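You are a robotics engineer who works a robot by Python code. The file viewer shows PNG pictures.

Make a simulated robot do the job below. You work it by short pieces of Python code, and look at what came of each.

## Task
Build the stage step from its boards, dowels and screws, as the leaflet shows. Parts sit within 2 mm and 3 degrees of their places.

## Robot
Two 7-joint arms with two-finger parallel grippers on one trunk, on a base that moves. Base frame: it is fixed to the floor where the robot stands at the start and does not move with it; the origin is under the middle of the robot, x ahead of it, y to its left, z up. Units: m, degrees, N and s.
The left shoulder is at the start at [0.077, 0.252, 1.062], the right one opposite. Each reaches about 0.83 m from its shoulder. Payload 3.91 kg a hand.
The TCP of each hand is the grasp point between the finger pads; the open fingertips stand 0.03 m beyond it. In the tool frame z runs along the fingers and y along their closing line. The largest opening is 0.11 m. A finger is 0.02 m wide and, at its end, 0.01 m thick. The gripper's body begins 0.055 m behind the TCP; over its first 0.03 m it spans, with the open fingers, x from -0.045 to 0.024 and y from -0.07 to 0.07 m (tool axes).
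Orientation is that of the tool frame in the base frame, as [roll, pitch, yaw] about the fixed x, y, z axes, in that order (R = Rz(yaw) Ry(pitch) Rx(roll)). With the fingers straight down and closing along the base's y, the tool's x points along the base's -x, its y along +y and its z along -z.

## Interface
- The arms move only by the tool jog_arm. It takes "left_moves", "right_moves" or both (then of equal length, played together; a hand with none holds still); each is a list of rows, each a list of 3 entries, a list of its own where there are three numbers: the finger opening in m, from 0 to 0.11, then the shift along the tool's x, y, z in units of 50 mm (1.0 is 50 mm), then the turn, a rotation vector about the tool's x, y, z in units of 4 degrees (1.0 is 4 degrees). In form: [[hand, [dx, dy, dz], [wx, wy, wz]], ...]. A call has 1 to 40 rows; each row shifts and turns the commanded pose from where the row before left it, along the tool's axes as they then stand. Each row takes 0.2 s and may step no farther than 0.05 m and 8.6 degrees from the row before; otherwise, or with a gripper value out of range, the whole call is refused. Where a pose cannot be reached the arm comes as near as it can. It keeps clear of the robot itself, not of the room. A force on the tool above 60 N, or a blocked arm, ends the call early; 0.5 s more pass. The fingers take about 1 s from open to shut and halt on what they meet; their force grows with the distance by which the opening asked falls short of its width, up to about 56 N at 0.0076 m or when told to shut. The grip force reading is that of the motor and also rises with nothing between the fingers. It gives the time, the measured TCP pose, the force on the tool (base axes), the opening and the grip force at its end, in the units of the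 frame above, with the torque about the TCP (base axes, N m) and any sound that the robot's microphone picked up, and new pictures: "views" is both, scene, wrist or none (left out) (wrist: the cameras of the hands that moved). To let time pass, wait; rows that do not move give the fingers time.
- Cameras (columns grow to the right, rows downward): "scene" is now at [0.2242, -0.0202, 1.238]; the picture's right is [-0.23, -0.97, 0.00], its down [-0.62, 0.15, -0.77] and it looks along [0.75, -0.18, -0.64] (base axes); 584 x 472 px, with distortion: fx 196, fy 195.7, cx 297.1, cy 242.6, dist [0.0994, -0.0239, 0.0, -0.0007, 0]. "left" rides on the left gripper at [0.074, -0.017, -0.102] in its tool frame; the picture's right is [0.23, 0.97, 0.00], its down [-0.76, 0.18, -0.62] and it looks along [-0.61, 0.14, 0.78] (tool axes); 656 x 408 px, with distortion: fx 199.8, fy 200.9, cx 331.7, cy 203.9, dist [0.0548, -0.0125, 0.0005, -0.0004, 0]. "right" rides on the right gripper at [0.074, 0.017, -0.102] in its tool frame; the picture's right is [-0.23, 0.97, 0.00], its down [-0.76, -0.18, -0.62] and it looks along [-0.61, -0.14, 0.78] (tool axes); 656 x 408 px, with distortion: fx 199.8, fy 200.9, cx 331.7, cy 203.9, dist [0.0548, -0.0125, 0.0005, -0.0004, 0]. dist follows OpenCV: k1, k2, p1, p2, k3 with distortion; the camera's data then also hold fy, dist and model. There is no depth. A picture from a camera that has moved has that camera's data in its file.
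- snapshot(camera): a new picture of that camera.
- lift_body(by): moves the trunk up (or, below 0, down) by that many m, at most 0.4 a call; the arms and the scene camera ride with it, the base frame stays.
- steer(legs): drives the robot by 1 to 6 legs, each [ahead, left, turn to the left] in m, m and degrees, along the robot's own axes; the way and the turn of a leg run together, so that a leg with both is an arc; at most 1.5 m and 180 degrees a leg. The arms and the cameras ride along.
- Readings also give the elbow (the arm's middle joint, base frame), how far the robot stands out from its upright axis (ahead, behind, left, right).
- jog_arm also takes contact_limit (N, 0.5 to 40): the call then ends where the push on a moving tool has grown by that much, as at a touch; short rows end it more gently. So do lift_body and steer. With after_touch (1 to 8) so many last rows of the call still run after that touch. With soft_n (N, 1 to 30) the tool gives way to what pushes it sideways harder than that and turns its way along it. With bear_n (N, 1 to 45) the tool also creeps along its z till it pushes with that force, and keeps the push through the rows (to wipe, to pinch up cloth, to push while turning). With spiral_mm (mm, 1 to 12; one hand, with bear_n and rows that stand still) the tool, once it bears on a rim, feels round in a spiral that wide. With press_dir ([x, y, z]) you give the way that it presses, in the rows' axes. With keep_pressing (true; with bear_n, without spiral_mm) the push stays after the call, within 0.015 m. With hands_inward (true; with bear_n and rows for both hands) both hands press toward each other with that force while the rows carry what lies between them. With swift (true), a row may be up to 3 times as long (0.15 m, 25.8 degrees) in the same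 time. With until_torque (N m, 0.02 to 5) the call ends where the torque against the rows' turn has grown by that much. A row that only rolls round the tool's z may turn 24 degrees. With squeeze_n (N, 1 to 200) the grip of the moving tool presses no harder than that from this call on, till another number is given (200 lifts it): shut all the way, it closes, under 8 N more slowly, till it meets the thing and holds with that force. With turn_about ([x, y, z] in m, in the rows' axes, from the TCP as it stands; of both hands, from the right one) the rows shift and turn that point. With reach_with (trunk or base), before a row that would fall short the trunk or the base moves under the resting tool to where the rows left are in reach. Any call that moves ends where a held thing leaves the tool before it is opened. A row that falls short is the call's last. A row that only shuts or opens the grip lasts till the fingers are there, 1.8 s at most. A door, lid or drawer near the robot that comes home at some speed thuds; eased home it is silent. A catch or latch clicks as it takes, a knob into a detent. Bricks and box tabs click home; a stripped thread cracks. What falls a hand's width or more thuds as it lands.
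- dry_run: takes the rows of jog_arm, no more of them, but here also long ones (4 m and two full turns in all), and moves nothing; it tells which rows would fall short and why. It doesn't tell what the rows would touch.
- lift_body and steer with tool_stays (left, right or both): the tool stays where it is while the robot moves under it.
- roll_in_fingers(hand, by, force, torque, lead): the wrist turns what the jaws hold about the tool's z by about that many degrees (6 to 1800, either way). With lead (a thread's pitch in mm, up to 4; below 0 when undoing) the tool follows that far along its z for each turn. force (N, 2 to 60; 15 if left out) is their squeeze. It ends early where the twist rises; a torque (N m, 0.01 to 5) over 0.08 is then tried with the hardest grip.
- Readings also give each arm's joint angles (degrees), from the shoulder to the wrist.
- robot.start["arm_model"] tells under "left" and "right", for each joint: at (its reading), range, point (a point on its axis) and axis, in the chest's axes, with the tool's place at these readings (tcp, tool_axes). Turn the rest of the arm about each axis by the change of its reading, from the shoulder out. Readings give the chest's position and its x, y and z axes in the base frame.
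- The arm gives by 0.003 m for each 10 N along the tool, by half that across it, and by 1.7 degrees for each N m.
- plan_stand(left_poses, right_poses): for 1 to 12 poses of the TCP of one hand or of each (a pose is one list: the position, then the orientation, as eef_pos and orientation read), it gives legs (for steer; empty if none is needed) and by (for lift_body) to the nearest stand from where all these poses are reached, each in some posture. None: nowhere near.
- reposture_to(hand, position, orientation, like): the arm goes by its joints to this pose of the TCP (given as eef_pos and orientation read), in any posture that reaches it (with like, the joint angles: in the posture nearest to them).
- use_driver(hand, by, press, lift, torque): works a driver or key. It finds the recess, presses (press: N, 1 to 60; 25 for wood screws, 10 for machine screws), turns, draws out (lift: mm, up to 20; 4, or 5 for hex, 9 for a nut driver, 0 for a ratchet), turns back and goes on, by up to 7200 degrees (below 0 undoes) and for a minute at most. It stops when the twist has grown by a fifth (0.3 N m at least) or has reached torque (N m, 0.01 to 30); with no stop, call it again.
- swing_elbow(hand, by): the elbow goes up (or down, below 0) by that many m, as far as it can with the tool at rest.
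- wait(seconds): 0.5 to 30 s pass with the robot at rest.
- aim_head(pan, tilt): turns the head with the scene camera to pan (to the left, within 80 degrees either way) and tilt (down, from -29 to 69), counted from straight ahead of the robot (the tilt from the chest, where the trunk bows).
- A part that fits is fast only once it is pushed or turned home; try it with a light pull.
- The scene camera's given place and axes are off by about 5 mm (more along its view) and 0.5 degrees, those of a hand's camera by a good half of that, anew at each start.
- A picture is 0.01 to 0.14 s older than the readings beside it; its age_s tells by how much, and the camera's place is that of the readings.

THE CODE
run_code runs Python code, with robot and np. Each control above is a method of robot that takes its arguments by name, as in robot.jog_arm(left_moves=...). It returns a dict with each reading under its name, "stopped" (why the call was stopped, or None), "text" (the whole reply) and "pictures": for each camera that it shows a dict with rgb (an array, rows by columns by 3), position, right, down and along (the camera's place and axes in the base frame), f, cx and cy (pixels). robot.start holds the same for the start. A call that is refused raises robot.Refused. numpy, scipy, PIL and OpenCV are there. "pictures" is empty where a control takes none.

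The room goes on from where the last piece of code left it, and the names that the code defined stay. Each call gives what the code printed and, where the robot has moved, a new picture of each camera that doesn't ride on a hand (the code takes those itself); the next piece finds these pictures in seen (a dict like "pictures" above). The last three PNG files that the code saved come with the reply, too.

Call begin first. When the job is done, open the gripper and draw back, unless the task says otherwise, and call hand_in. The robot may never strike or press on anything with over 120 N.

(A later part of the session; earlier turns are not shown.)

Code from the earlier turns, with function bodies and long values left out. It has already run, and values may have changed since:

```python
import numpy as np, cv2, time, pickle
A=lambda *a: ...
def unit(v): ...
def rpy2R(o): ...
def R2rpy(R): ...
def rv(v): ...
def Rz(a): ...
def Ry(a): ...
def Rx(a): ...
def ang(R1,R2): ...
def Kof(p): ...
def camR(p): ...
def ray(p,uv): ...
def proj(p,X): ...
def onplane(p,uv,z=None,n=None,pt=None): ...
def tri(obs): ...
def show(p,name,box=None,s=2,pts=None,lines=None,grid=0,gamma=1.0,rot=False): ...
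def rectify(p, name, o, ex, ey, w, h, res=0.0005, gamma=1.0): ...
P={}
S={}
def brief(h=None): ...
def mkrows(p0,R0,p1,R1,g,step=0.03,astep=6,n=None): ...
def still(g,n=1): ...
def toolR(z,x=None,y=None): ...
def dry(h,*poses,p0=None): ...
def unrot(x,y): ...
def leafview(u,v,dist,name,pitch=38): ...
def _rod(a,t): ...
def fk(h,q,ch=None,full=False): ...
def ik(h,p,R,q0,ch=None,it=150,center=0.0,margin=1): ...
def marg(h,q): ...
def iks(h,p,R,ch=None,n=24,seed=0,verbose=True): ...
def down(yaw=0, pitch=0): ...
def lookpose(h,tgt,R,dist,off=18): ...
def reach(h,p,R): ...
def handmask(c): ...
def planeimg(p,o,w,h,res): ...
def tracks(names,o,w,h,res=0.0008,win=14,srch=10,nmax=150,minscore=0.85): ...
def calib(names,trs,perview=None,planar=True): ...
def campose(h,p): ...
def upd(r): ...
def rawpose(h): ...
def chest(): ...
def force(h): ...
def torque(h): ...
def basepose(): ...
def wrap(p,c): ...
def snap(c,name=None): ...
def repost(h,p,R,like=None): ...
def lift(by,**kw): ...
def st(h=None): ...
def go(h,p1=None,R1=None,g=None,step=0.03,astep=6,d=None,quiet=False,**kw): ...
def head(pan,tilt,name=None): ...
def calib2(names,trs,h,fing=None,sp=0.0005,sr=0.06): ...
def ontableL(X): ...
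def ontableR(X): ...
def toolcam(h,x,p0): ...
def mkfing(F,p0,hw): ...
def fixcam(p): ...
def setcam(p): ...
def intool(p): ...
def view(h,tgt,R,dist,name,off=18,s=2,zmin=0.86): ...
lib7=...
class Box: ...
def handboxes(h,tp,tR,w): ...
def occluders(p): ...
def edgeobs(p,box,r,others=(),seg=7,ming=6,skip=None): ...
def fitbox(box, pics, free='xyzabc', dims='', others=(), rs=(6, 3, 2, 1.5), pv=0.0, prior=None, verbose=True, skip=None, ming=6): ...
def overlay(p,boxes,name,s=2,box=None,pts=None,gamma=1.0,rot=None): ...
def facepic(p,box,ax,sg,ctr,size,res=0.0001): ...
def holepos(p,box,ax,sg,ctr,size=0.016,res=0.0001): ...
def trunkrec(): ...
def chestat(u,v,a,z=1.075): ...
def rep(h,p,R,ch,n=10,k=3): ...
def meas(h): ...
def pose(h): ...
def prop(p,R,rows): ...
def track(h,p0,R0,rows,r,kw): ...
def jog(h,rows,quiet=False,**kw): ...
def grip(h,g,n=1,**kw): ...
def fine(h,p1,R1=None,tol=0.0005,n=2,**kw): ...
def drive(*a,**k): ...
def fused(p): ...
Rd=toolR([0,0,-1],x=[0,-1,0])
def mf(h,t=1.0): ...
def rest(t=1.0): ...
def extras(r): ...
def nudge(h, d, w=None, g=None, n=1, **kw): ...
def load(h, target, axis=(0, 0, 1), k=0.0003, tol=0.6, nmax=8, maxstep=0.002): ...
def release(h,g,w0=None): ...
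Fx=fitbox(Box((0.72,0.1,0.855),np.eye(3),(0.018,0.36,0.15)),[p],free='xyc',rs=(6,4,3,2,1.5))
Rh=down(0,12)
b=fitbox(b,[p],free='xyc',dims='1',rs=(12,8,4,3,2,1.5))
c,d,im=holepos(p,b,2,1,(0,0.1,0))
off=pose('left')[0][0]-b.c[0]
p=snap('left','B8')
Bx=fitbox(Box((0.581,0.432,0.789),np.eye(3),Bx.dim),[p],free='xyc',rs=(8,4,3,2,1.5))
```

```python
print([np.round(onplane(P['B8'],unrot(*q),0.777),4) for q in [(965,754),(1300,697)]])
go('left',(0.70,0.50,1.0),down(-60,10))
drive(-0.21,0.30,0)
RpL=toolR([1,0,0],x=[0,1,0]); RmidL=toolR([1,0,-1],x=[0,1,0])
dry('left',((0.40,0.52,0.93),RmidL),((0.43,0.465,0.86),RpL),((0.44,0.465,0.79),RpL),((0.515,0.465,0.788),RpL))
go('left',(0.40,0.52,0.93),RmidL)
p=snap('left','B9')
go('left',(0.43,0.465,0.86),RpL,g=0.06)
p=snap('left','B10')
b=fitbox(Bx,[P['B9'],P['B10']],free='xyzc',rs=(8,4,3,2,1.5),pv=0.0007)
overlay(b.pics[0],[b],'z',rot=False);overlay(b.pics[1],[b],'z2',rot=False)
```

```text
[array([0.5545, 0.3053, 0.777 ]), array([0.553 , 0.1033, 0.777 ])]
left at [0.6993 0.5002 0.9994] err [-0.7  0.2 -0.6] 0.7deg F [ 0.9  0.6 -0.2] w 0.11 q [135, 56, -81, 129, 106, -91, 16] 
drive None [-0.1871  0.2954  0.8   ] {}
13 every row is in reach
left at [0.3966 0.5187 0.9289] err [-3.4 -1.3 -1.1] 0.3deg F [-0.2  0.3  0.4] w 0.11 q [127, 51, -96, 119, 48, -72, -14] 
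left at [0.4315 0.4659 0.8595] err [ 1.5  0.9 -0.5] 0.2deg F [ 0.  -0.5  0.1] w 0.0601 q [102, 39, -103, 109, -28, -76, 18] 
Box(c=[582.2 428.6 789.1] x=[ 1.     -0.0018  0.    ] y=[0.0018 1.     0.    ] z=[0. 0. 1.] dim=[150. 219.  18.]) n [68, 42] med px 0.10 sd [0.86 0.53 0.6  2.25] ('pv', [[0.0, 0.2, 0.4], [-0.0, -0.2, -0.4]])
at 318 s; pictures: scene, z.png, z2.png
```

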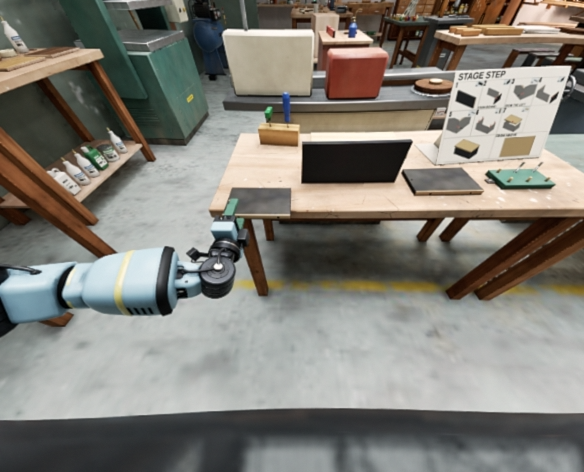

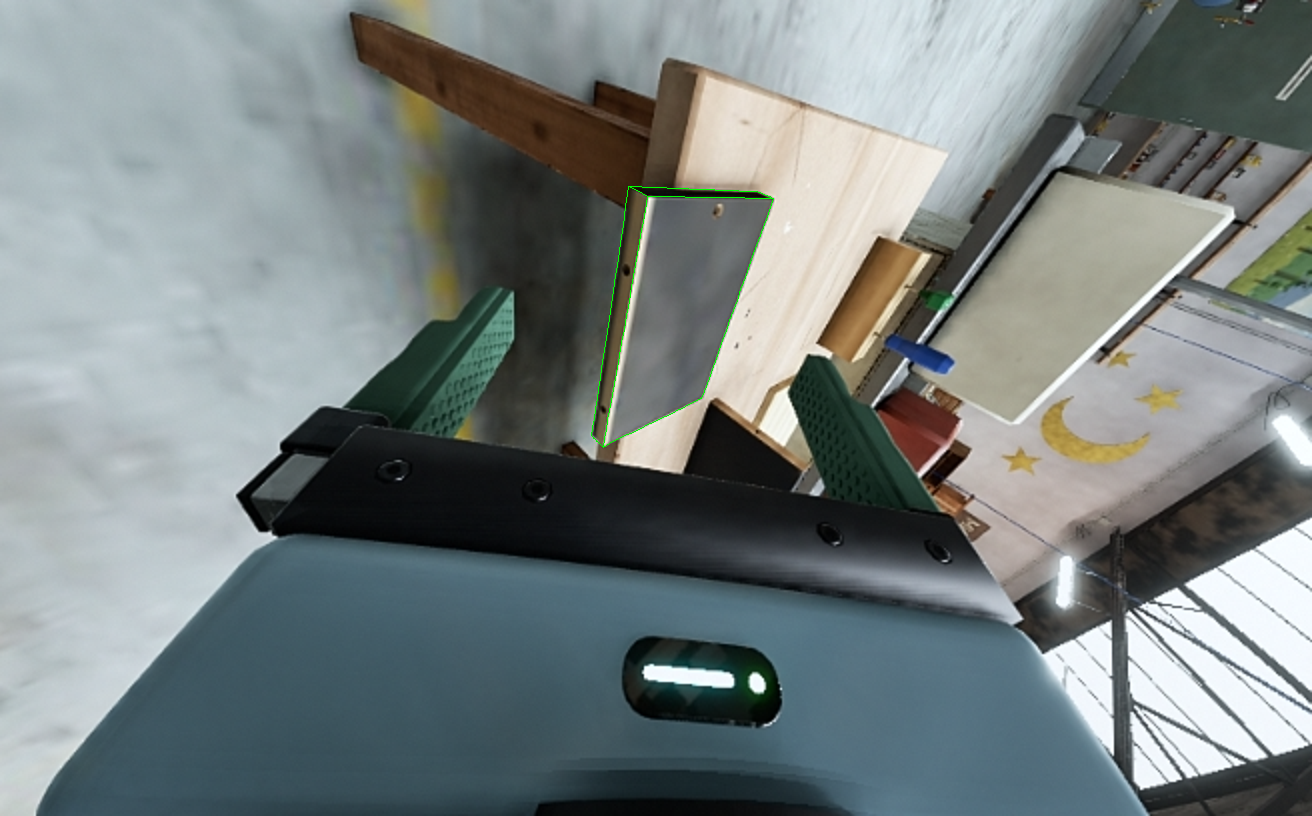

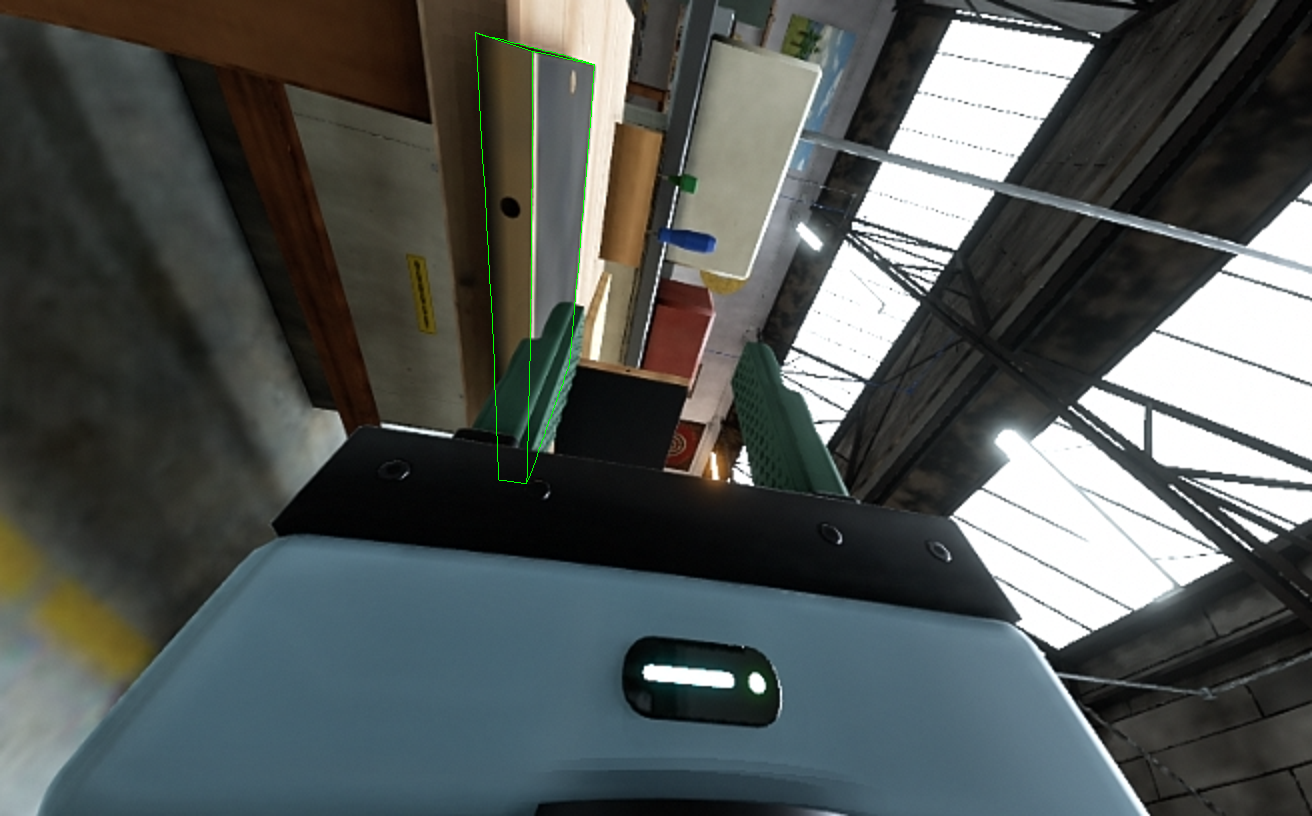

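```python
Bx=b
go('left',(0.45,0.4636,0.789),RpL,g=0.05)
fine('left',A(0.516,0.4636,0.789),RpL,step=0.005,contact_limit=3)
grip('left',0.026); grip('left',0.0,squeeze_n=10); grip('left',0.0,squeeze_n=200); rest(0.5); st('left')
p=snap('left','B11')
tp,tR=pose('left'); BinL=Bx.moved(-tR.T@tp,tR.T); print(BinL)
go('left',d=(0,0,0.02),step=0.004); print(mf('left'),torque('left'))
RdL=toolR([0,0,-1],x=[0,1,0])
go('left',(0.47,0.47,0.93),RpL,step=0.015)
go('left',(0.44,0.50,0.98),RmidL,step=0.015,astep=4)
go('left',(0.40,0.52,0.98),RdL,step=0.015,astep=4)
rest(1); st('left'); p=snap('left','B12'); show(p,'z')
```

```text
left at [0.4539 0.462  0.7912] err [ 3.9 -1.6  2.2] 0.5deg F [-0.4  0.7 -0.7] w 0.0503 q [96, 33, -105, 95, -35, -72, 27] 
left fine [0.5159 0.4638 0.7886] err [-0.1  0.2 -0.4] 0.51deg F [-0.5  0.7 -0.2] q [98, 28, -103, 81, -34, -63, 31]
grip left 0.0261 0.1 F [0.2 0.2 0.4] T [-0.01 -0.01 -0.01] 
grip left 0.018 11.5 F [-0.4 -0.2  3. ] T [0.02 0.08 0.01] 
grip left 0.0175 55.7 F [ 0.1 -0.3  3. ] T [ 0.02  0.04 -0.01] 
left p [0.5159 0.4639 0.7887] x [-0.002  1.    -0.002] z [1.    0.002 0.009] F [-0.8 -0.1  2.6] T [-0.01  0.03  0.01] w 0.0175 gf 56.1 q [98, 28, -103, 81, -34, -63, 31] elb [0.16 0.68 0.93]
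Box(c=[-35.4  -0.3  66.2] x=[-0.0036 -0.0087  1.    ] y=[1.     0.0017 0.0036] z=[-0.0017  1.      0.0087] dim=[150. 219.  18.])
left at [0.5156 0.4639 0.809 ] err [-0.4 -0.1  0.3] 0.4deg F [ 0.5 -0.6 -3.8] w 0.0175 q [100, 30, -102, 85, -32, -63, 28] 
[-0.0424 -0.0332 -3.57  ] [0.1459 0.2506 0.02  ]
left at [0.4699 0.4705 0.9293] err [-0.1  0.5 -0.7] 0.2deg F [-0.2  0.8 -4.2] w 0.0175 q [111, 40, -100, 108, -19, -71, 14] 
left at [0.4396 0.4993 0.9805] err [-0.4 -0.7  0.5] 0.1deg F [ 0.2  0.5 -3.3] w 0.0175 q [132, 44, -94, 108, 56, -72, -20] 
left at [0.399  0.5197 0.9801] err [-1.  -0.3  0.1] 0.3deg F [ 0.3  0.2 -3.3] w 0.0175 q [134, 35, -91, 82, 99, -97, -43] 
left p [0.399  0.5197 0.9801] x [-0.003  1.     0.003] z [-0.002  0.003 -1.   ] F [-1.2  0.1 -3.8] T [ 0.13 -0.    0.01] w 0.0175 gf 56.2 q [134, 35, -91, 82, 99, -98, -43] elb [0.17 0.72 1.13]
at 339 s; pictures: scene, z.png
```

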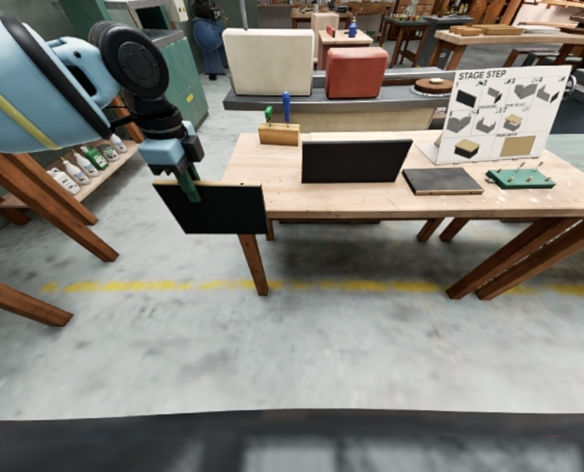

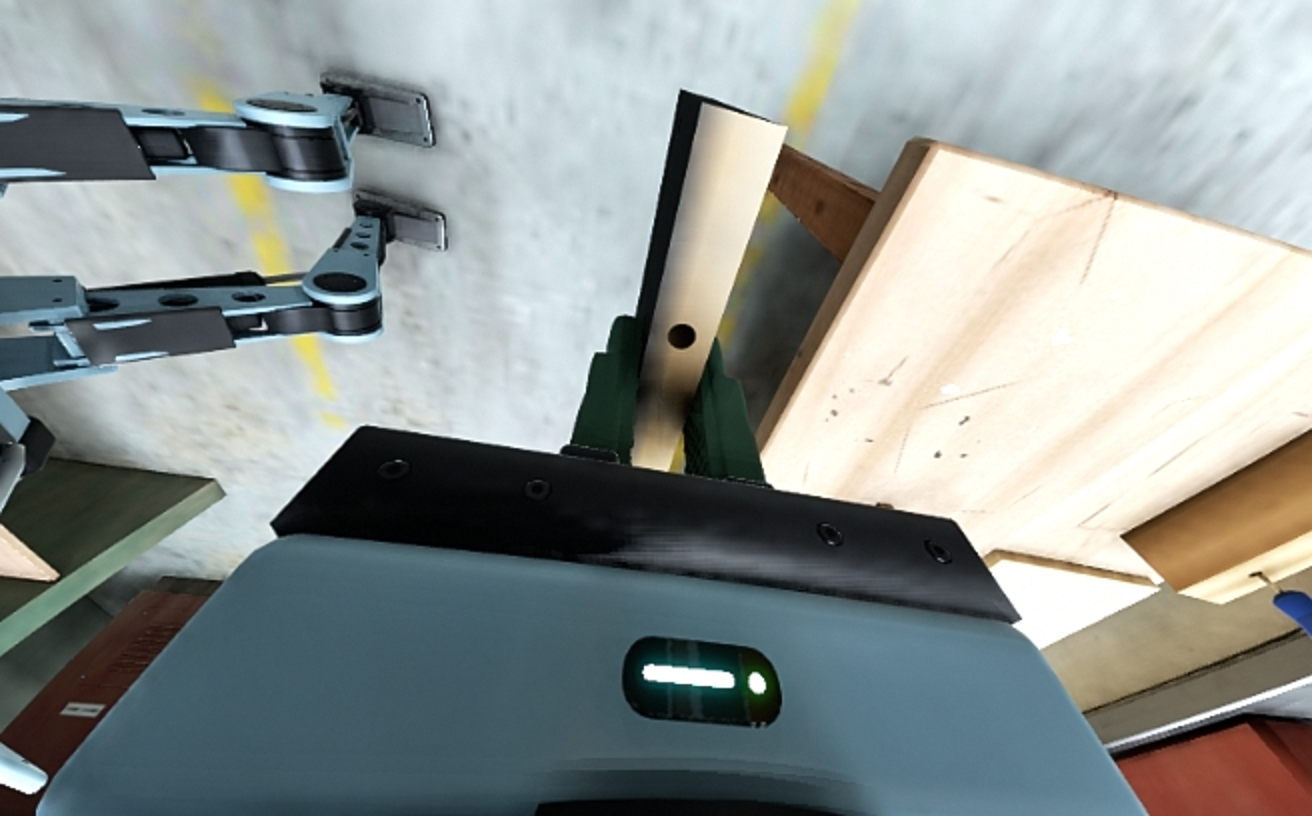

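```python
go('left',(0.33,0.62,0.99),down(0),step=0.02,astep=5)
drive(0.15,0.36,0)
st()
Fx=Box((0.72,0.1,0.855),np.eye(3),(0.018,0.36,0.15))
view('right',(0.72,0.05,0.88),down(50,15),0.28,'F9',s=0,zmin=0.98)
go('right',(0.72,0.05,1.02),Rd); rest(0.5); snap('right','F10')
b=fitbox(Fx,[P['F9'],P['F10']],free='xyzc',rs=(10,6,4,3,2,1.5),pv=0.0005)
overlay(b.pics[0],[b],'z');overlay(b.pics[1],[b],'z2')
```

```text
left at [0.3308 0.6208 0.9897] err [ 0.8  0.8 -0.3] 0.4deg F [ 0.6 -0.1 -4.2] w 0.0175 q [139, 55, -93, 98, 101, -99, 43] 
drive None [0.1512 0.3652 0.2   ] {}
left p [0.6708 0.6816 0.9885] x [-1.     0.007 -0.   ] z [ 0.     0.003 -1.   ] F [ 0.4  0.4 -4.3] T [-0.01  0.13  0.01] w 0.0175 gf 55.4 q [139, 55, -93, 98, 101, -99, 43] elb [0.43 0.87 1.13]
right p [ 0.5772 -0.0925  1.0599] x [-0.671 -0.659 -0.34 ] z [ 0.239  0.242 -0.94 ] F [ 0.3 -0.6  0.5] T [0.02 0.02 0.02] w 0.1098 gf 0.2 q [141, 86, -78, 107, 108, -100, -18] elb [ 0.27 -0.22  1.08]
right at [0.6971 0.0006 1.0374] err [-0.8  3.4  2. ] 0.2deg F [-0.1 -0.6 -1.3] w 0.1098 q [134, 61, -80, 92, 101, -96, -16] 
right at [0.72   0.0471 1.0177] err [ 0.  -2.9 -2.3] 0.4deg F [-0.3 -0.1 -0.3] w 0.1098 q [134, 47, -84, 84, 97, -105, -52] 
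Box(c=[720.5  99.8 851.8] x=[ 1.     -0.0074  0.    ] y=[0.0074 1.     0.    ] z=[0. 0. 1.] dim=[ 18. 360. 150.]) n [97, 87] med px 0.14 sd [0.39 0.52 0.68 0.84] ('pv', [[-0.9, 0.0, -0.5], [0.9, -0.0, 0.5]])
at 351 s; pictures: scene, z.png, z2.png
```

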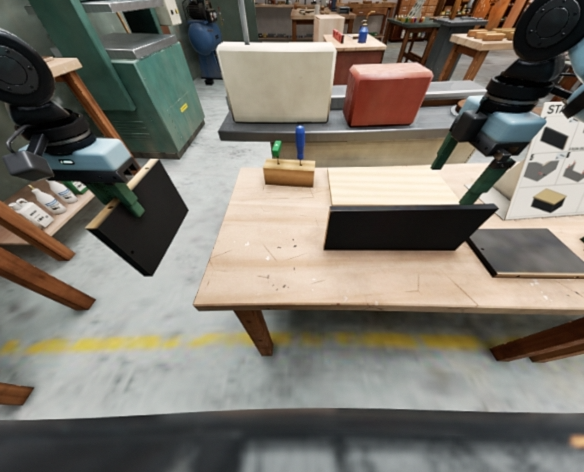

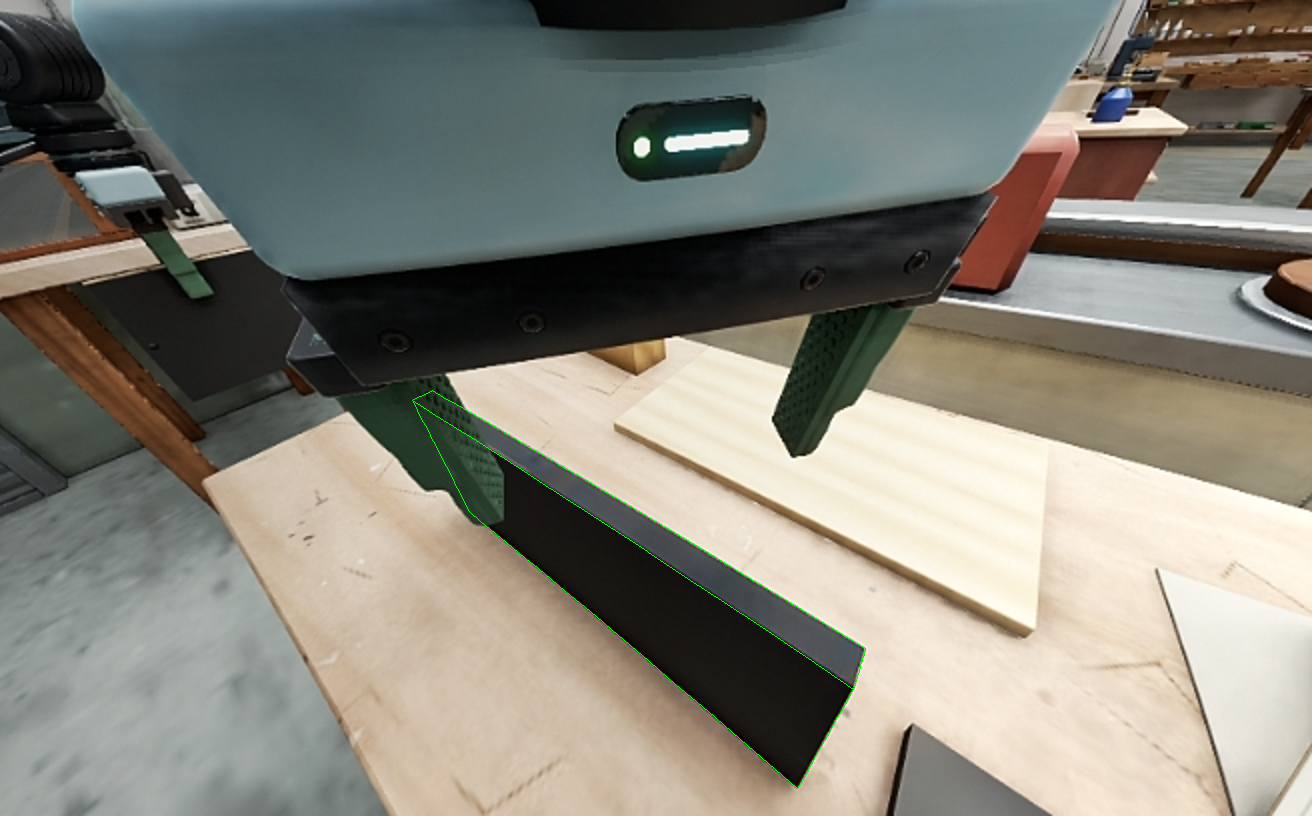

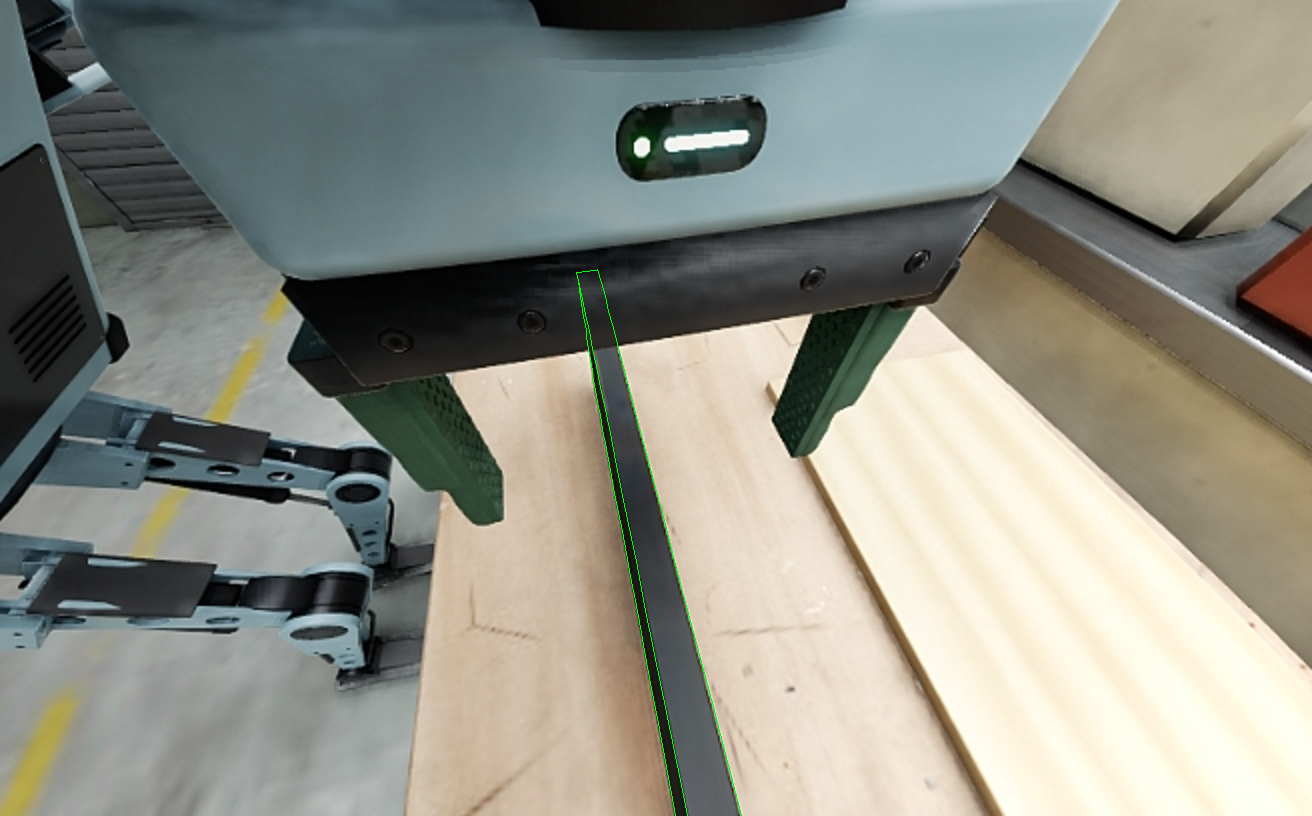

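```python
lib7=lib7.replace("img=p['rgb'].astype(float);","img=255*(p['rgb']/255.)**GAM;")
lib7=lib7.replace("if j==0 or j==len(gr)-1 or gr[j]<ming: continue","""lv=np.clip(pr[j:j+7].mean()/255,0.01,1)**(1/GAM); gs=gr[j]/(GAM*lv**(GAM-1))
            if j==0 or j==len(gr)-1 or gs<ming: continue""").replace("min(1,gr[j]/25)","min(1,gs/25)")
open('lib7.py','w').write(lib7); exec(lib7)
FE=Box((0.3804,0.1395,0.9177),np.eye(3),(0.018,0.36,0.15)); B0=Box((0.884,0.4216,0.7887),Rz(-0.48),(0.15,0.218,0.018)); F0=Box((0.6719,0.198,0.788),Rz(5.5),(0.15,0.36,0.018))
for GAM in (1.0,2.2,3.0):
    print('GAM',GAM)
    fitbox(FE,[P[n] for n in('E1','E2','E3')],free='xyzabc',dims='02',rs=(3,2,1.5),pv=0.0005)
    fitbox(B0,[P[n] for n in['B1','B2','B3','B4']],free='xyzc',dims='012',rs=(3,2,1.5),pv=0.0005)
    fitbox(F0,[P[n] for n in['cl0','cl1','cl6','cl7','cl8','cl9','cl11']],free='xyzc',dims='012',rs=(3,2,1.5),pv=0.0005)
    fitbox(b,[P['F9'],P['F10']],free='xyzc',dims='0',rs=(3,2,1.5),pv=0.0005)
    fitbox(Box((0.5774,0.1946,0.789),np.eye(3),(0.15,0.36,0.018)),[P['F5'],P['F6'],P['F7']],free='xz',dims='2',rs=(4,3,2,1.5),pv=0.0007)
```

```text
GAM 1.0
Box(c=[380.4 139.5 917.7] x=[ 0.9999  0.0039 -0.0107] y=[-0.0039  1.      0.0015] z=[ 0.0107 -0.0015  0.9999] dim=[ 17.6 360.  148.8]) n [64, 54, 70] med px 0.11 sd [0.67 0.64 0.47 2.15 1.36 3.02 0.14 0.51] ('pv', [[-0.2, 0.2, 0.0], [0.0, -0.4, -0.1], [0.2, 0.2, 0.1]])
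Box(c=[884.  421.6 788.7] x=[ 1.     -0.0083  0.    ] y=[0.0083 1.     0.    ] z=[0. 0. 1.] dim=[150.6 217.9  17.4]) n [102, 86, 96, 29] med px 0.04 sd [0.4  0.29 0.54 0.65 0.37 0.51 0.16] ('pv', [[-0.2, -0.2, 0.1], [-0.2, -0.1, -0.4], [-0.1, 0.1, -0.2], [0.5, 0.2, 0.5]])
Box(c=[671.9 198.1 787.8] x=[0.9954 0.0961 0.    ] y=[-0.0961  0.9954  0.    ] z=[0. 0. 1.] dim=[150.4 359.8  16.2]) n [91, 44, 49, 27, 39, 57, 123] med px 0.10 sd [0.31 0.62 0.52 0.58 0.33 0.81 0.2 ] ('pv', [[-0.5, -0.2, 0.1], [-0.6, 0.6, -0.4], [0.7, 0.1, 0.0], [0.0, -0.3, 0.2], [0.3, 0.0, 0.0], [0.3, 0.1, -0.5], [-0.2, -0.2, 0.5]])
Box(c=[719.5 100.  855.9] x=[ 1.     -0.0069  0.    ] y=[0.0069 1.     0.    ] z=[0. 0. 1.] dim=[ 16.9 360.  150. ]) n [97, 89] med px 0.04 sd [0.41 0.52 0.86 0.7  0.13] ('pv', [[-0.2, 0.0, 0.1], [0.2, -0.0, -0.1]])
Box(c=[577.3 194.6 790. ] x=[1. 0. 0.] y=[0. 1. 0.] z=[0. 0. 1.] dim=[150.  360.   16.9]) n [60, 58, 84] med px 0.13 sd [1.45 0.41 0.2 ] ('pv', [[0.3, -0.0, -1.3], [-0.2, -0.0, 1.0], [-0.1, 0.0, 0.3]])
GAM 2.2
Box(c=[380.1 139.6 917.7] x=[ 0.9999  0.0016 -0.012 ] y=[-0.0016  1.      0.001 ] z=[ 0.012  -0.001   0.9999] dim=[ 17.6 360.  149. ]) n [63, 53, 71] med px 0.14 sd [0.69 0.64 0.48 2.21 1.41 3.16 0.14 0.52] ('pv', [[-0.3, 0.1, -0.0], [0.1, -0.2, -0.1], [0.2, 0.1, 0.1]])
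Box(c=[884.  421.6 788.6] x=[ 1.     -0.0083  0.    ] y=[0.0083 1.     0.    ] z=[0. 0. 1.] dim=[150.6 218.   18. ]) n [102, 86, 96, 29] med px 0.05 sd [0.4  0.29 0.55 0.66 0.37 0.51 0.17] ('pv', [[-0.2, -0.2, 0.1], [-0.3, -0.0, -0.4], [-0.0, 0.1, -0.2], [0.5, 0.2, 0.5]])
Box(c=[671.9 198.1 787.6] x=[0.9954 0.0959 0.    ] y=[-0.0959  0.9954  0.    ] z=[0. 0. 1.] dim=[150.4 359.7  16.8]) n [89, 44, 53, 28, 39, 57, 127] med px 0.14 sd [0.32 0.62 0.52 0.65 0.33 0.81 0.22] ('pv', [[-0.5, -0.2, 0.0], [-0.6, 0.6, -0.3], [0.6, 0.1, 0.1], [0.0, -0.3, 0.2], [0.3, 0.0, -0.0], [0.3, 0.1, -0.5], [-0.2, -0.2, 0.5]])
Box(c=[719.1 100.  857.6] x=[ 1.     -0.0067  0.    ] y=[0.0067 1.     0.    ] z=[0. 0. 1.] dim=[ 16.7 360.  150. ]) n [98, 90] med px 0.05 sd [0.41 0.52 0.85 0.71 0.13] ('pv', [[0.1, -0.0, 0.1], [-0.1, 0.0, -0.1]])
Box(c=[578.  194.6 790. ] x=[1. 0. 0.] y=[0. 1. 0.] z=[0. 0. 1.] dim=[150.  360.   17.1]) n [61, 40, 57] med px 0.14 sd [1.6  0.42 0.25] ('pv', [[0.3, -0.0, -1.2], [-0.1, -0.0, 1.0], [-0.2, 0.0, 0.2]])
GAM 3.0
Box(c=[379.9 139.7 917.9] x=[ 0.9999  0.0006 -0.0124] y=[-0.0006  1.      0.0002] z=[ 0.0124 -0.0002  0.9999] dim=[ 17.5 360.  149.2]) n [58, 53, 71] med px 0.17 sd [0.71 0.64 0.48 2.24 1.49 3.32 0.14 0.52] ('pv', [[-0.3, 0.1, -0.0], [0.0, -0.2, -0.1], [0.2, 0.1, 0.1]])
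Box(c=[884.1 421.6 788.6] x=[ 1.     -0.0083  0.    ] y=[0.0083 1.     0.    ] z=[0. 0. 1.] dim=[150.6 218.   18.2]) n [102, 86, 96, 29] med px 0.06 sd [0.4  0.29 0.55 0.67 0.37 0.51 0.17] ('pv', [[-0.2, -0.3, 0.1], [-0.3, -0.0, -0.3], [-0.0, 0.1, -0.2], [0.5, 0.2, 0.5]])
Box(c=[671.9 198.1 787.6] x=[0.9954 0.0959 0.    ] y=[-0.0959  0.9954  0.    ] z=[0. 0. 1.] dim=[150.5 359.7  17. ]) n [90, 44, 55, 28, 39, 57, 129] med px 0.15 sd [0.32 0.62 0.52 0.68 0.33 0.82 0.22] ('pv', [[-0.5, -0.3, 0.1], [-0.5, 0.6, -0.3], [0.5, 0.1, 0.1], [0.0, -0.3, 0.2], [0.3, 0.0, -0.1], [0.3, 0.0, -0.5], [-0.1, -0.2, 0.5]])
Box(c=[718.9 100.  858.3] x=[ 1.     -0.0066  0.    ] y=[0.0066 1.     0.    ] z=[0. 0. 1.] dim=[ 16.7 360.  150. ]) n [98, 90] med px 0.06 sd [0.41 0.52 0.85 0.73 0.13] ('pv', [[0.3, -0.0, 0.1], [-0.3, 0.0, -0.1]])
Box(c=[577.4 194.6 790.5] x=[1. 0. 0.] y=[0. 1. 0.] z=[0. 0. 1.] dim=[150. 360.  16.]) n [39, 30, 32] med px 0.18 sd [ 1.72 22.36 44.72] ('pv', [[0.2, -0.0, -1.4], [-0.1, 0.0, 1.0], [-0.1, 0.0, 0.3]])
at 351 s; pictures: none, as the robot has not moved
```

```python
GAM=2.0
FDIM=A(0.017,0.36,0.1495); SDIM=A(0.15,0.218,0.018)
Fx=fitbox(Box(b.c,b.R,FDIM),[P['F9'],P['F10']],free='xyzc',rs=(3,2,1.5),pv=0.0005)
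def yawof(B,ax=0): return np.degrees(np.arctan2(B.R[1,ax],B.R[0,ax]))
Rg=Rz(yawof(Fx))@Rd
go('right',(Fx.c[0],Fx.c[1],0.975),Rg,g=0.05)
fine('right',A(Fx.c[0],Fx.c[1],0.907),Rg,step=0.008,contact_limit=3)
grip('right',0.026); grip('right',0.0,squeeze_n=8); grip('right',0.0,squeeze_n=200)
go('right',d=(0,0,0.012),step=0.003); print(mf('right'),torque('right'))
fine('right',A(0.68,0.317,0.917),Rd,step=0.012)
go('right',d=(0,0,-0.014),step=0.001,contact_limit=4,quiet=True)
load('right',1.0)
```

```text
Box(c=[719.3 100.  857. ] x=[ 1.     -0.0066  0.    ] y=[0.0066 1.     0.    ] z=[0. 0. 1.] dim=[ 17.  360.  149.5]) n [97, 89] med px 0.12 sd [0.39 0.52 0.66 0.74] ('pv', [[0.0, -0.0, -0.1], [-0.0, 0.0, 0.1]])
right at [0.7188 0.0996 0.9747] err [-0.5 -0.4 -0.3] 0.4deg F [0.2 0.8 0. ] w 0.0504 q [130, 43, -84, 88, 95, -101, -44] 
right fine [0.7197 0.1002 0.9069] err [ 0.5  0.2 -0.1] 0.72deg F [-0.3 -0.6  0. ] q [121, 44, -86, 90, 90, -94, -44]
grip right 0.0262 0.0 F [0.7 0.2 0.3] T [ 0.01  0.01 -0.03] 
grip right 0.018 10.0 F [ 0.5 -0.4  0. ] T [ 0.01  0.08 -0.13] 
grip right 0.0177 55.9 F [-0.4 -0.4  1.1] T [ 0.01 -0.02  0.01] 
right at [0.7205 0.1008 0.9185] err [0.2 0.5 0.1] 0.0deg F [-0.7  1.1 -7.1] w 0.0176 q [122, 44, -86, 90, 90, -95, -44] 
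[-0.1762 -0.2178 -6.61  ] [ 0.0316 -0.0012 -0.04  ]
right fine [0.6797 0.3172 0.9168] err [-0.3  0.2 -0.2] 0.51deg F [-0.2 -0.7 -5.5] q [124, 18, -85, 89, 91, -96, -19]
   load [-0.2 -0.4 -2.7] T [-0.03  0.05 -0.03] [0.6797 0.3174 0.9036]
   load [ 0.  -0.9  2.1] T [0.  0.1 0. ] [0.6796 0.3181 0.9064]
   load [-0.2 -2.4  2.2] T [ 0.02  0.1  -0.02] [0.6797 0.3182 0.9066]
   load [ 0.  -2.2  2.3] T [ 0.03  0.13 -0.01] [0.6796 0.3183 0.9067]
   load [ 0.6 -1.2  0.6] T [ 0.   -0.08  0.01] [0.6796 0.3184 0.9065]
at 374 s; pictures: scene
```

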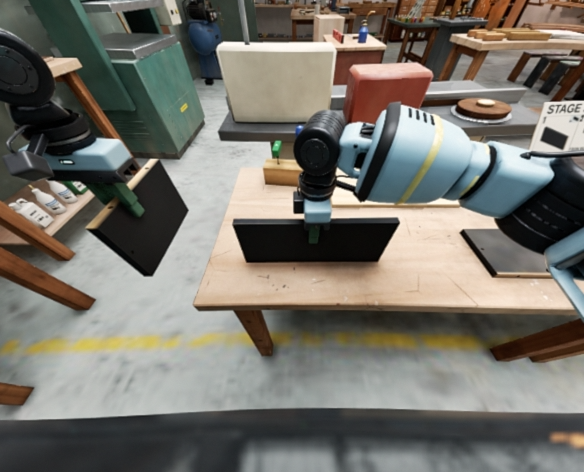

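```python
go('left',(0.745,0.56,0.945),down(0),step=0.015)
fine('left',A(0.7446,0.522,0.929),down(0),step=0.005,contact_limit=3)
rest(0.5); p=snap('left','J1')
q=intool(p); q['frame']='tool'; q['occ']=handboxes('left',np.zeros(3),np.eye(3),S['left_gripper_width'])
BinL=Box((-0.0354,0,0.0662),[[0,1,0],[0,0,1],[1,0,0]],SDIM)
BinL=fitbox(BinL,[q],free='xyz',rs=(6,4,3,2,1.5))
Bw=BinL.moved(p['tp'],p['tR']); print(Bw)
Fx=Box((0.6796,0.3184,0.855),np.eye(3),FDIM)
Fx=fitbox(Fx,[p],free='xyc',rs=(8,4,3,2,1.5),others=[Bw])
overlay(p,[Bw,Fx],'z'); show(p,'z2',rot=True)
```

```text
left at [0.745  0.5602 0.9459] err [-0.   0.2  0.9] 0.2deg F [ 0.7 -0.5 -4.3] w 0.0175 q [130, 32, -92, 81, 96, -93, 48] 
left fine [0.7447 0.5217 0.9291] err [ 0.1 -0.3  0.1] 0.24deg F [-0.6  1.  -4.1] q [128, 28, -92, 79, 95, -92, 52]
Box(c=[-35.1   0.3  71.9] x=[0. 0. 1.] y=[1. 0. 0.] z=[0. 1. 0.] dim=[150. 218.  18.]) n [57] med px 0.05 sd [0.07 0.08 0.46] 
Box(c=[779.1 521.4 857.7] x=[-0.002   0.0029 -1.    ] y=[-1.     -0.0015  0.002 ] z=[-0.0015  1.      0.0029] dim=[150. 218.  18.])
Box(c=[679.6 318.6 855. ] x=[1.    0.002 0.   ] y=[-0.002  1.     0.   ] z=[0. 0. 1.] dim=[ 17.  360.  149.5]) n [80] med px 0.12 sd [0.11 0.11 0.86]
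at 381 s; pictures: scene, z.png, z2.png
```

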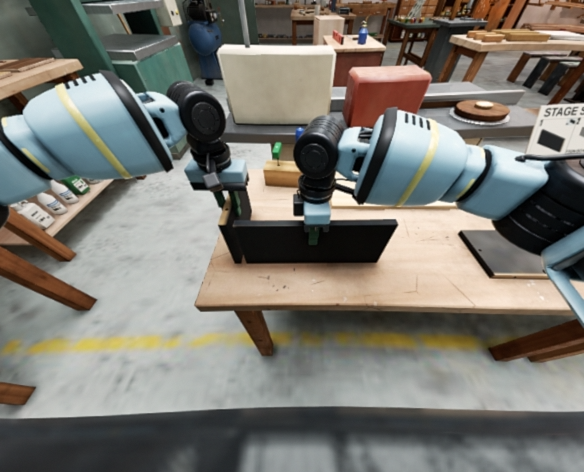

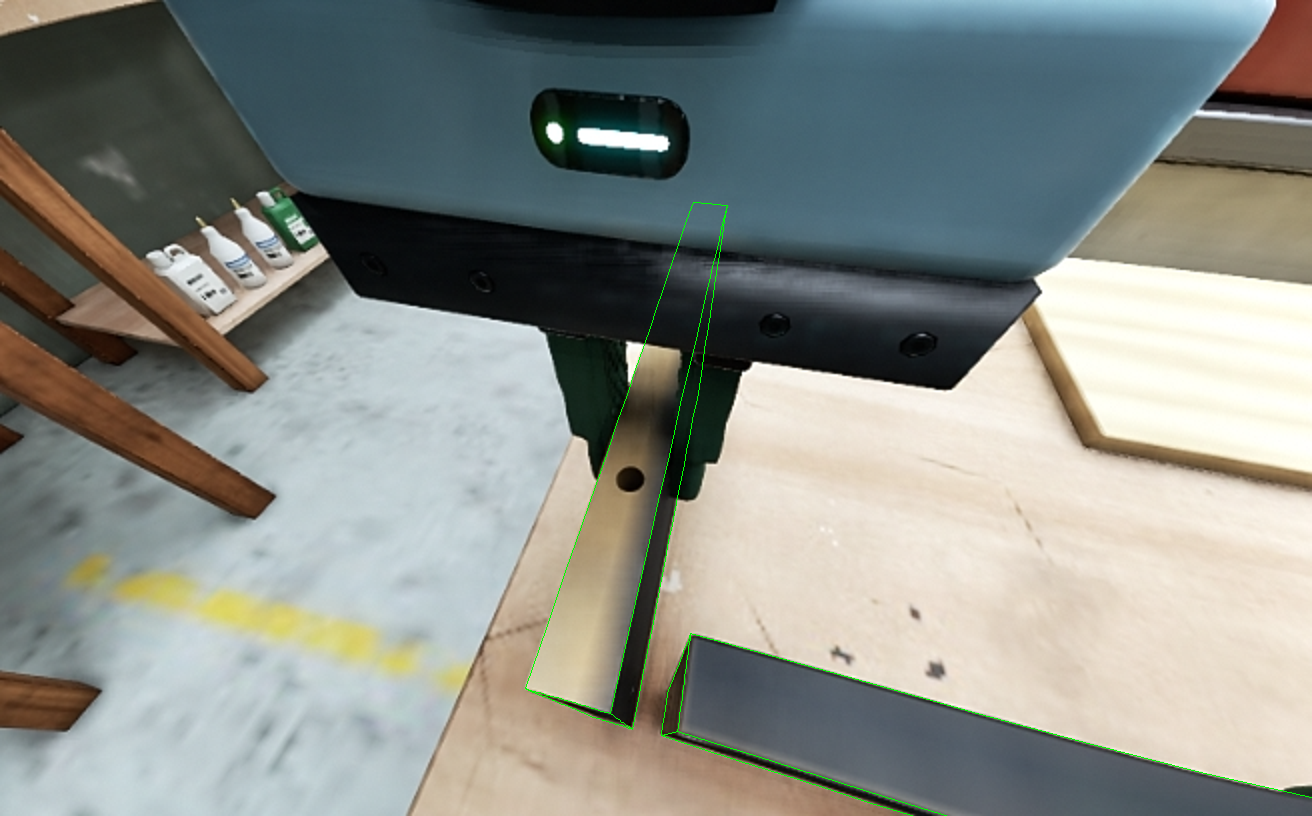

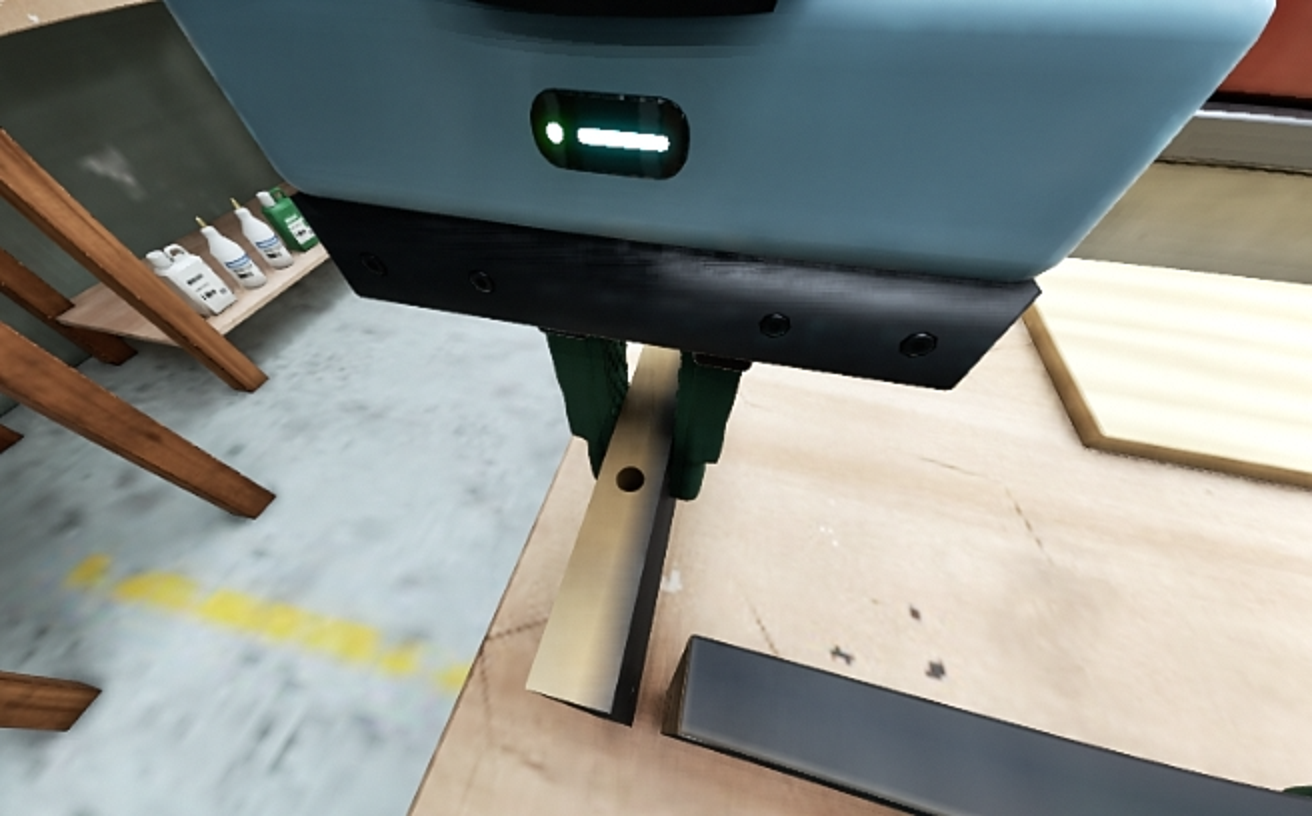

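```python
go('left',d=(0,0,-0.012),step=0.001,contact_limit=3,quiet=True)
load('left',-1.0)
p=snap('left','J2')
q=intool(p); q['frame']='tool'; q['occ']=handboxes('left',np.zeros(3),np.eye(3),S['left_gripper_width'])
zc=pose('left')[0][2]-0.855; print('centre below tcp',zc)
b=Box((-0.035,0,zc),BinL.R,SDIM); b=fitbox(b,[q],free='xy',dims='2',rs=(4,3,2,1.5))
```

```text
jog left stopped: stopped in row 6 (left hand): the force on the tool changed by as much as was asked; the commanded pose now lies on the row's line, as far along as the tool got 
   load [-0.1  0.4 -2.6] T [0.04 0.45 0.  ] [0.7441 0.5222 0.9252]
   load [ 0.1  0.  -2.3] T [-0.01 -0.   -0.03] [0.7441 0.522  0.9248]
   load [-0.6  0.1 -0.1] T [ 0.    0.17 -0.02] [0.7442 0.5218 0.9247]
   load [-0.2  0.5  0.5] T [ 0.03  0.16 -0.03] [0.7442 0.5217 0.925 ]
   load [-0.5  0.1 -2.2] T [-0.02  0.13 -0.01] [0.7442 0.5216 0.9253]
   load [-0.3  0.6 -2.2] T [-0.03  0.12  0.  ] [0.7443 0.5216 0.925 ]
   load [ 0.4 -0.1 -2.2] T [-0.02  0.03  0.02] [0.7441 0.522  0.925 ]
   load [-0.6 -0.1 -2.4] T [-0.02  0.09  0.01] [0.744  0.5223 0.925 ]
centre below tcp 0.06998962346669779
Box(c=[-35.1  -0.   70. ] x=[0. 0. 1.] y=[1. 0. 0.] z=[0. 1. 0.] dim=[150.  218.   17.6]) n [59] med px 0.06 sd [0.07 0.04 0.08]
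at 392 s; pictures: scene
```

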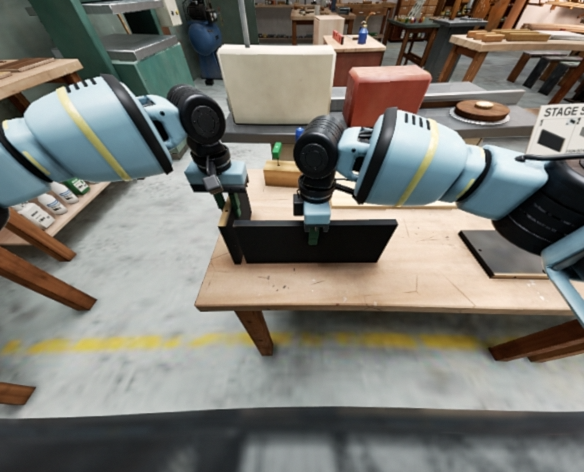

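```python
BinL=b
def heldfit(p,B,free='xy',**kw):
    h=p['cam']; q=intool(p); q['frame']='tool'; q['occ']=handboxes(h,np.zeros(3),np.eye(3),p['S'][h+'_gripper_width'])
    return fitbox(B,[q],free=free,**kw)
def joint1(name):
    global Fx,Bw
    p=snap('left',name); bi=heldfit(p,BinL,'xy',rs=(2,1.5),verbose=False); Bw=bi.moved(p['tp'],p['tR'])
    Fx=fitbox(Fx,[p],free='xyc',rs=(3,2,1.5),others=[Bw],verbose=False)
    hole=Bw.pt(0,0.100,-0.009); l=Fx.loc(hole)
    a=np.degrees(np.arcsin(Bw.R[:,1]@Fx.R[:,1]))
    print('hole vs pilot: across %.2f gap %.2f up %.2f  skew %.2f'%(l[0]*1000,(l[1]-0.18)*1000,l[2]*1000,a)); return l-A(0,0.18,0),a,p
go('left',d=(0,0,0.003),quiet=True)
l,a,p=joint1('J3')
go('left',d=(-l[0],-(l[1]-0.002),0),step=0.003,contact_limit=3)
l,a,p=joint1('J4')
go('left',d=(-l[0],-(l[1]-0.0006),0),step=0.001,contact_limit=3)
l,a,p=joint1('J5')
go('left',d=(0,0,-0.006),step=0.001,contact_limit=3,quiet=True)
load('left',-0.5,tol=1.0)
l,a,p=joint1('J6'); u,v=proj(p,Fx.pt(0,0.18,0.075)); show(p,'z',(u-80,v-60,u+80,v+45),s=7,rot=True)
```

```text
hole vs pilot: across -1.15 gap 14.65 up 2.48  skew 0.06
left at [0.7459 0.5096 0.9271] err [ 0.5 -0.2 -0.5] 0.0deg F [-0.4  0.3 -4.3] w 0.0175 q [127, 26, -92, 78, 95, -92, 52] 
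hole vs pilot: across 1.43 gap 34.93 up 1.64  skew -0.15
  jog left stopped: stopped in row 5 (left hand): the force on the tool changed by as much as was asked; the commanded pose now lies on the row's line, as far along as the tool got 
left at [0.7458 0.5079 0.9267] err [ 1.4 32.6 -0.4] 0.1deg F [-0.5  0.1 -3.9] w 0.0175 q [127, 26, -92, 78, 95, -92, 52] 
hole vs pilot: across -0.16 gap 45.62 up 2.13  skew 0.18
  jog left stopped: stopped in row 5 (left hand): the force on the tool changed by as much as was asked; the commanded pose now lies on the row's line, as far along as the tool got 
   load [-0.2  0.2 -1.9] T [-0.01  0.09 -0.03] [0.7457 0.5072 0.9253]
   load [ 0.   2.6 -2. ] T [ 0.    0.13 -0.11] [0.7458 0.507  0.925 ]
   load [ 0.3  2.8 -1.6] T [-0.    0.16 -0.15] [0.7456 0.5069 0.9249]
   load [-1.   1.8  0.1] T [-0.02  0.18 -0.09] [0.7454 0.507  0.9249]
hole vs pilot: across -0.33 gap 53.21 up 0.69  skew 0.13
at 401 s; pictures: scene, z.png
```

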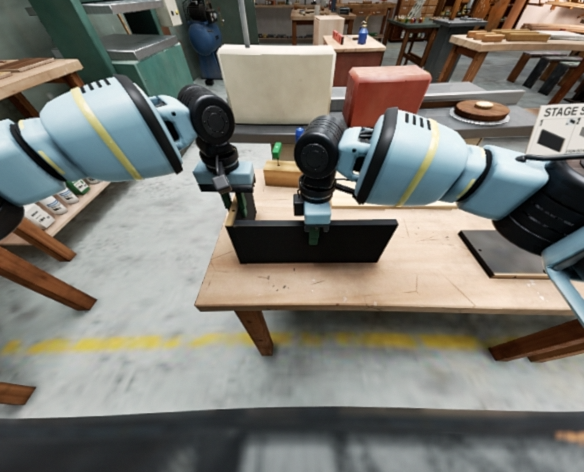

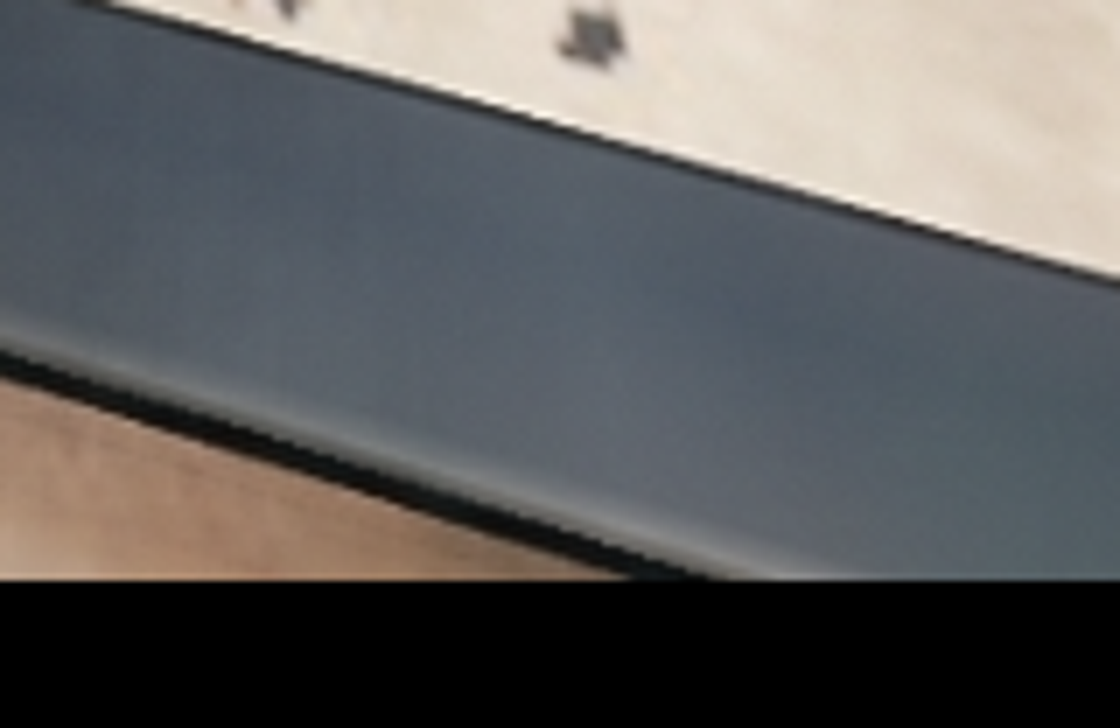

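```python
Fx=Box((0.6796,0.3186,0.855),np.eye(3),FDIM)
def joint1(name):
    global Fx,Bw
    p=snap('left',name); bi=heldfit(p,BinL,'xy',rs=(2,1.5),verbose=False); Bw=bi.moved(p['tp'],p['tR'])
    dz=0.855-Bw.c[2]; Fx.c[2]=0.855-(dz if abs(dz)<0.0012 else 0)
    Fx=fitbox(Fx,[p],free='xc',rs=(3,2,1.5),others=[Bw],verbose=False)
    hole=Bw.pt(0,0.100,-0.009); l=Fx.loc(hole)
    a=np.degrees(np.arcsin(Bw.R[:,1]@Fx.R[:,1]))
    print('hole vs pilot: across %.2f gap %.2f up %.2f  skew %.2f'%(l[0]*1000,(l[1]-0.18)*1000,l[2]*1000,a)); return l-A(0,0.18,0),a,p
l,a,p=joint1('J6'); u,v=proj(p,Fx.pt(0,0.18,0.075)); show(p,'z',(u-80,v-60,u+80,v+45),s=7,rot=True); st()
```

```text
hole vs pilot: across -0.17 gap -1.00 up 0.19  skew 0.17
left p [0.7454 0.507  0.9249] x [-1.    -0.     0.002] z [-0.002  0.002 -1.   ] F [-0.5  1.2  0.3] T [-0.02  0.18 -0.09] w 0.0175 gf 56.2 q [127, 26, -92, 78, 95, -92, 52] elb [0.54 0.73 1.1 ]
right p [0.6796 0.3184 0.9065] x [-0.    -1.     0.005] z [ 0.005 -0.005 -1.   ] F [-0.1 -1.5 -5.7] T [-0.01 -0.01 -0.01] w 0.0176 gf 56.2 q [121, 18, -86, 89, 89, -94, -19] elb [0.55 0.04 1.07]
at 401 s; pictures: z.png
```

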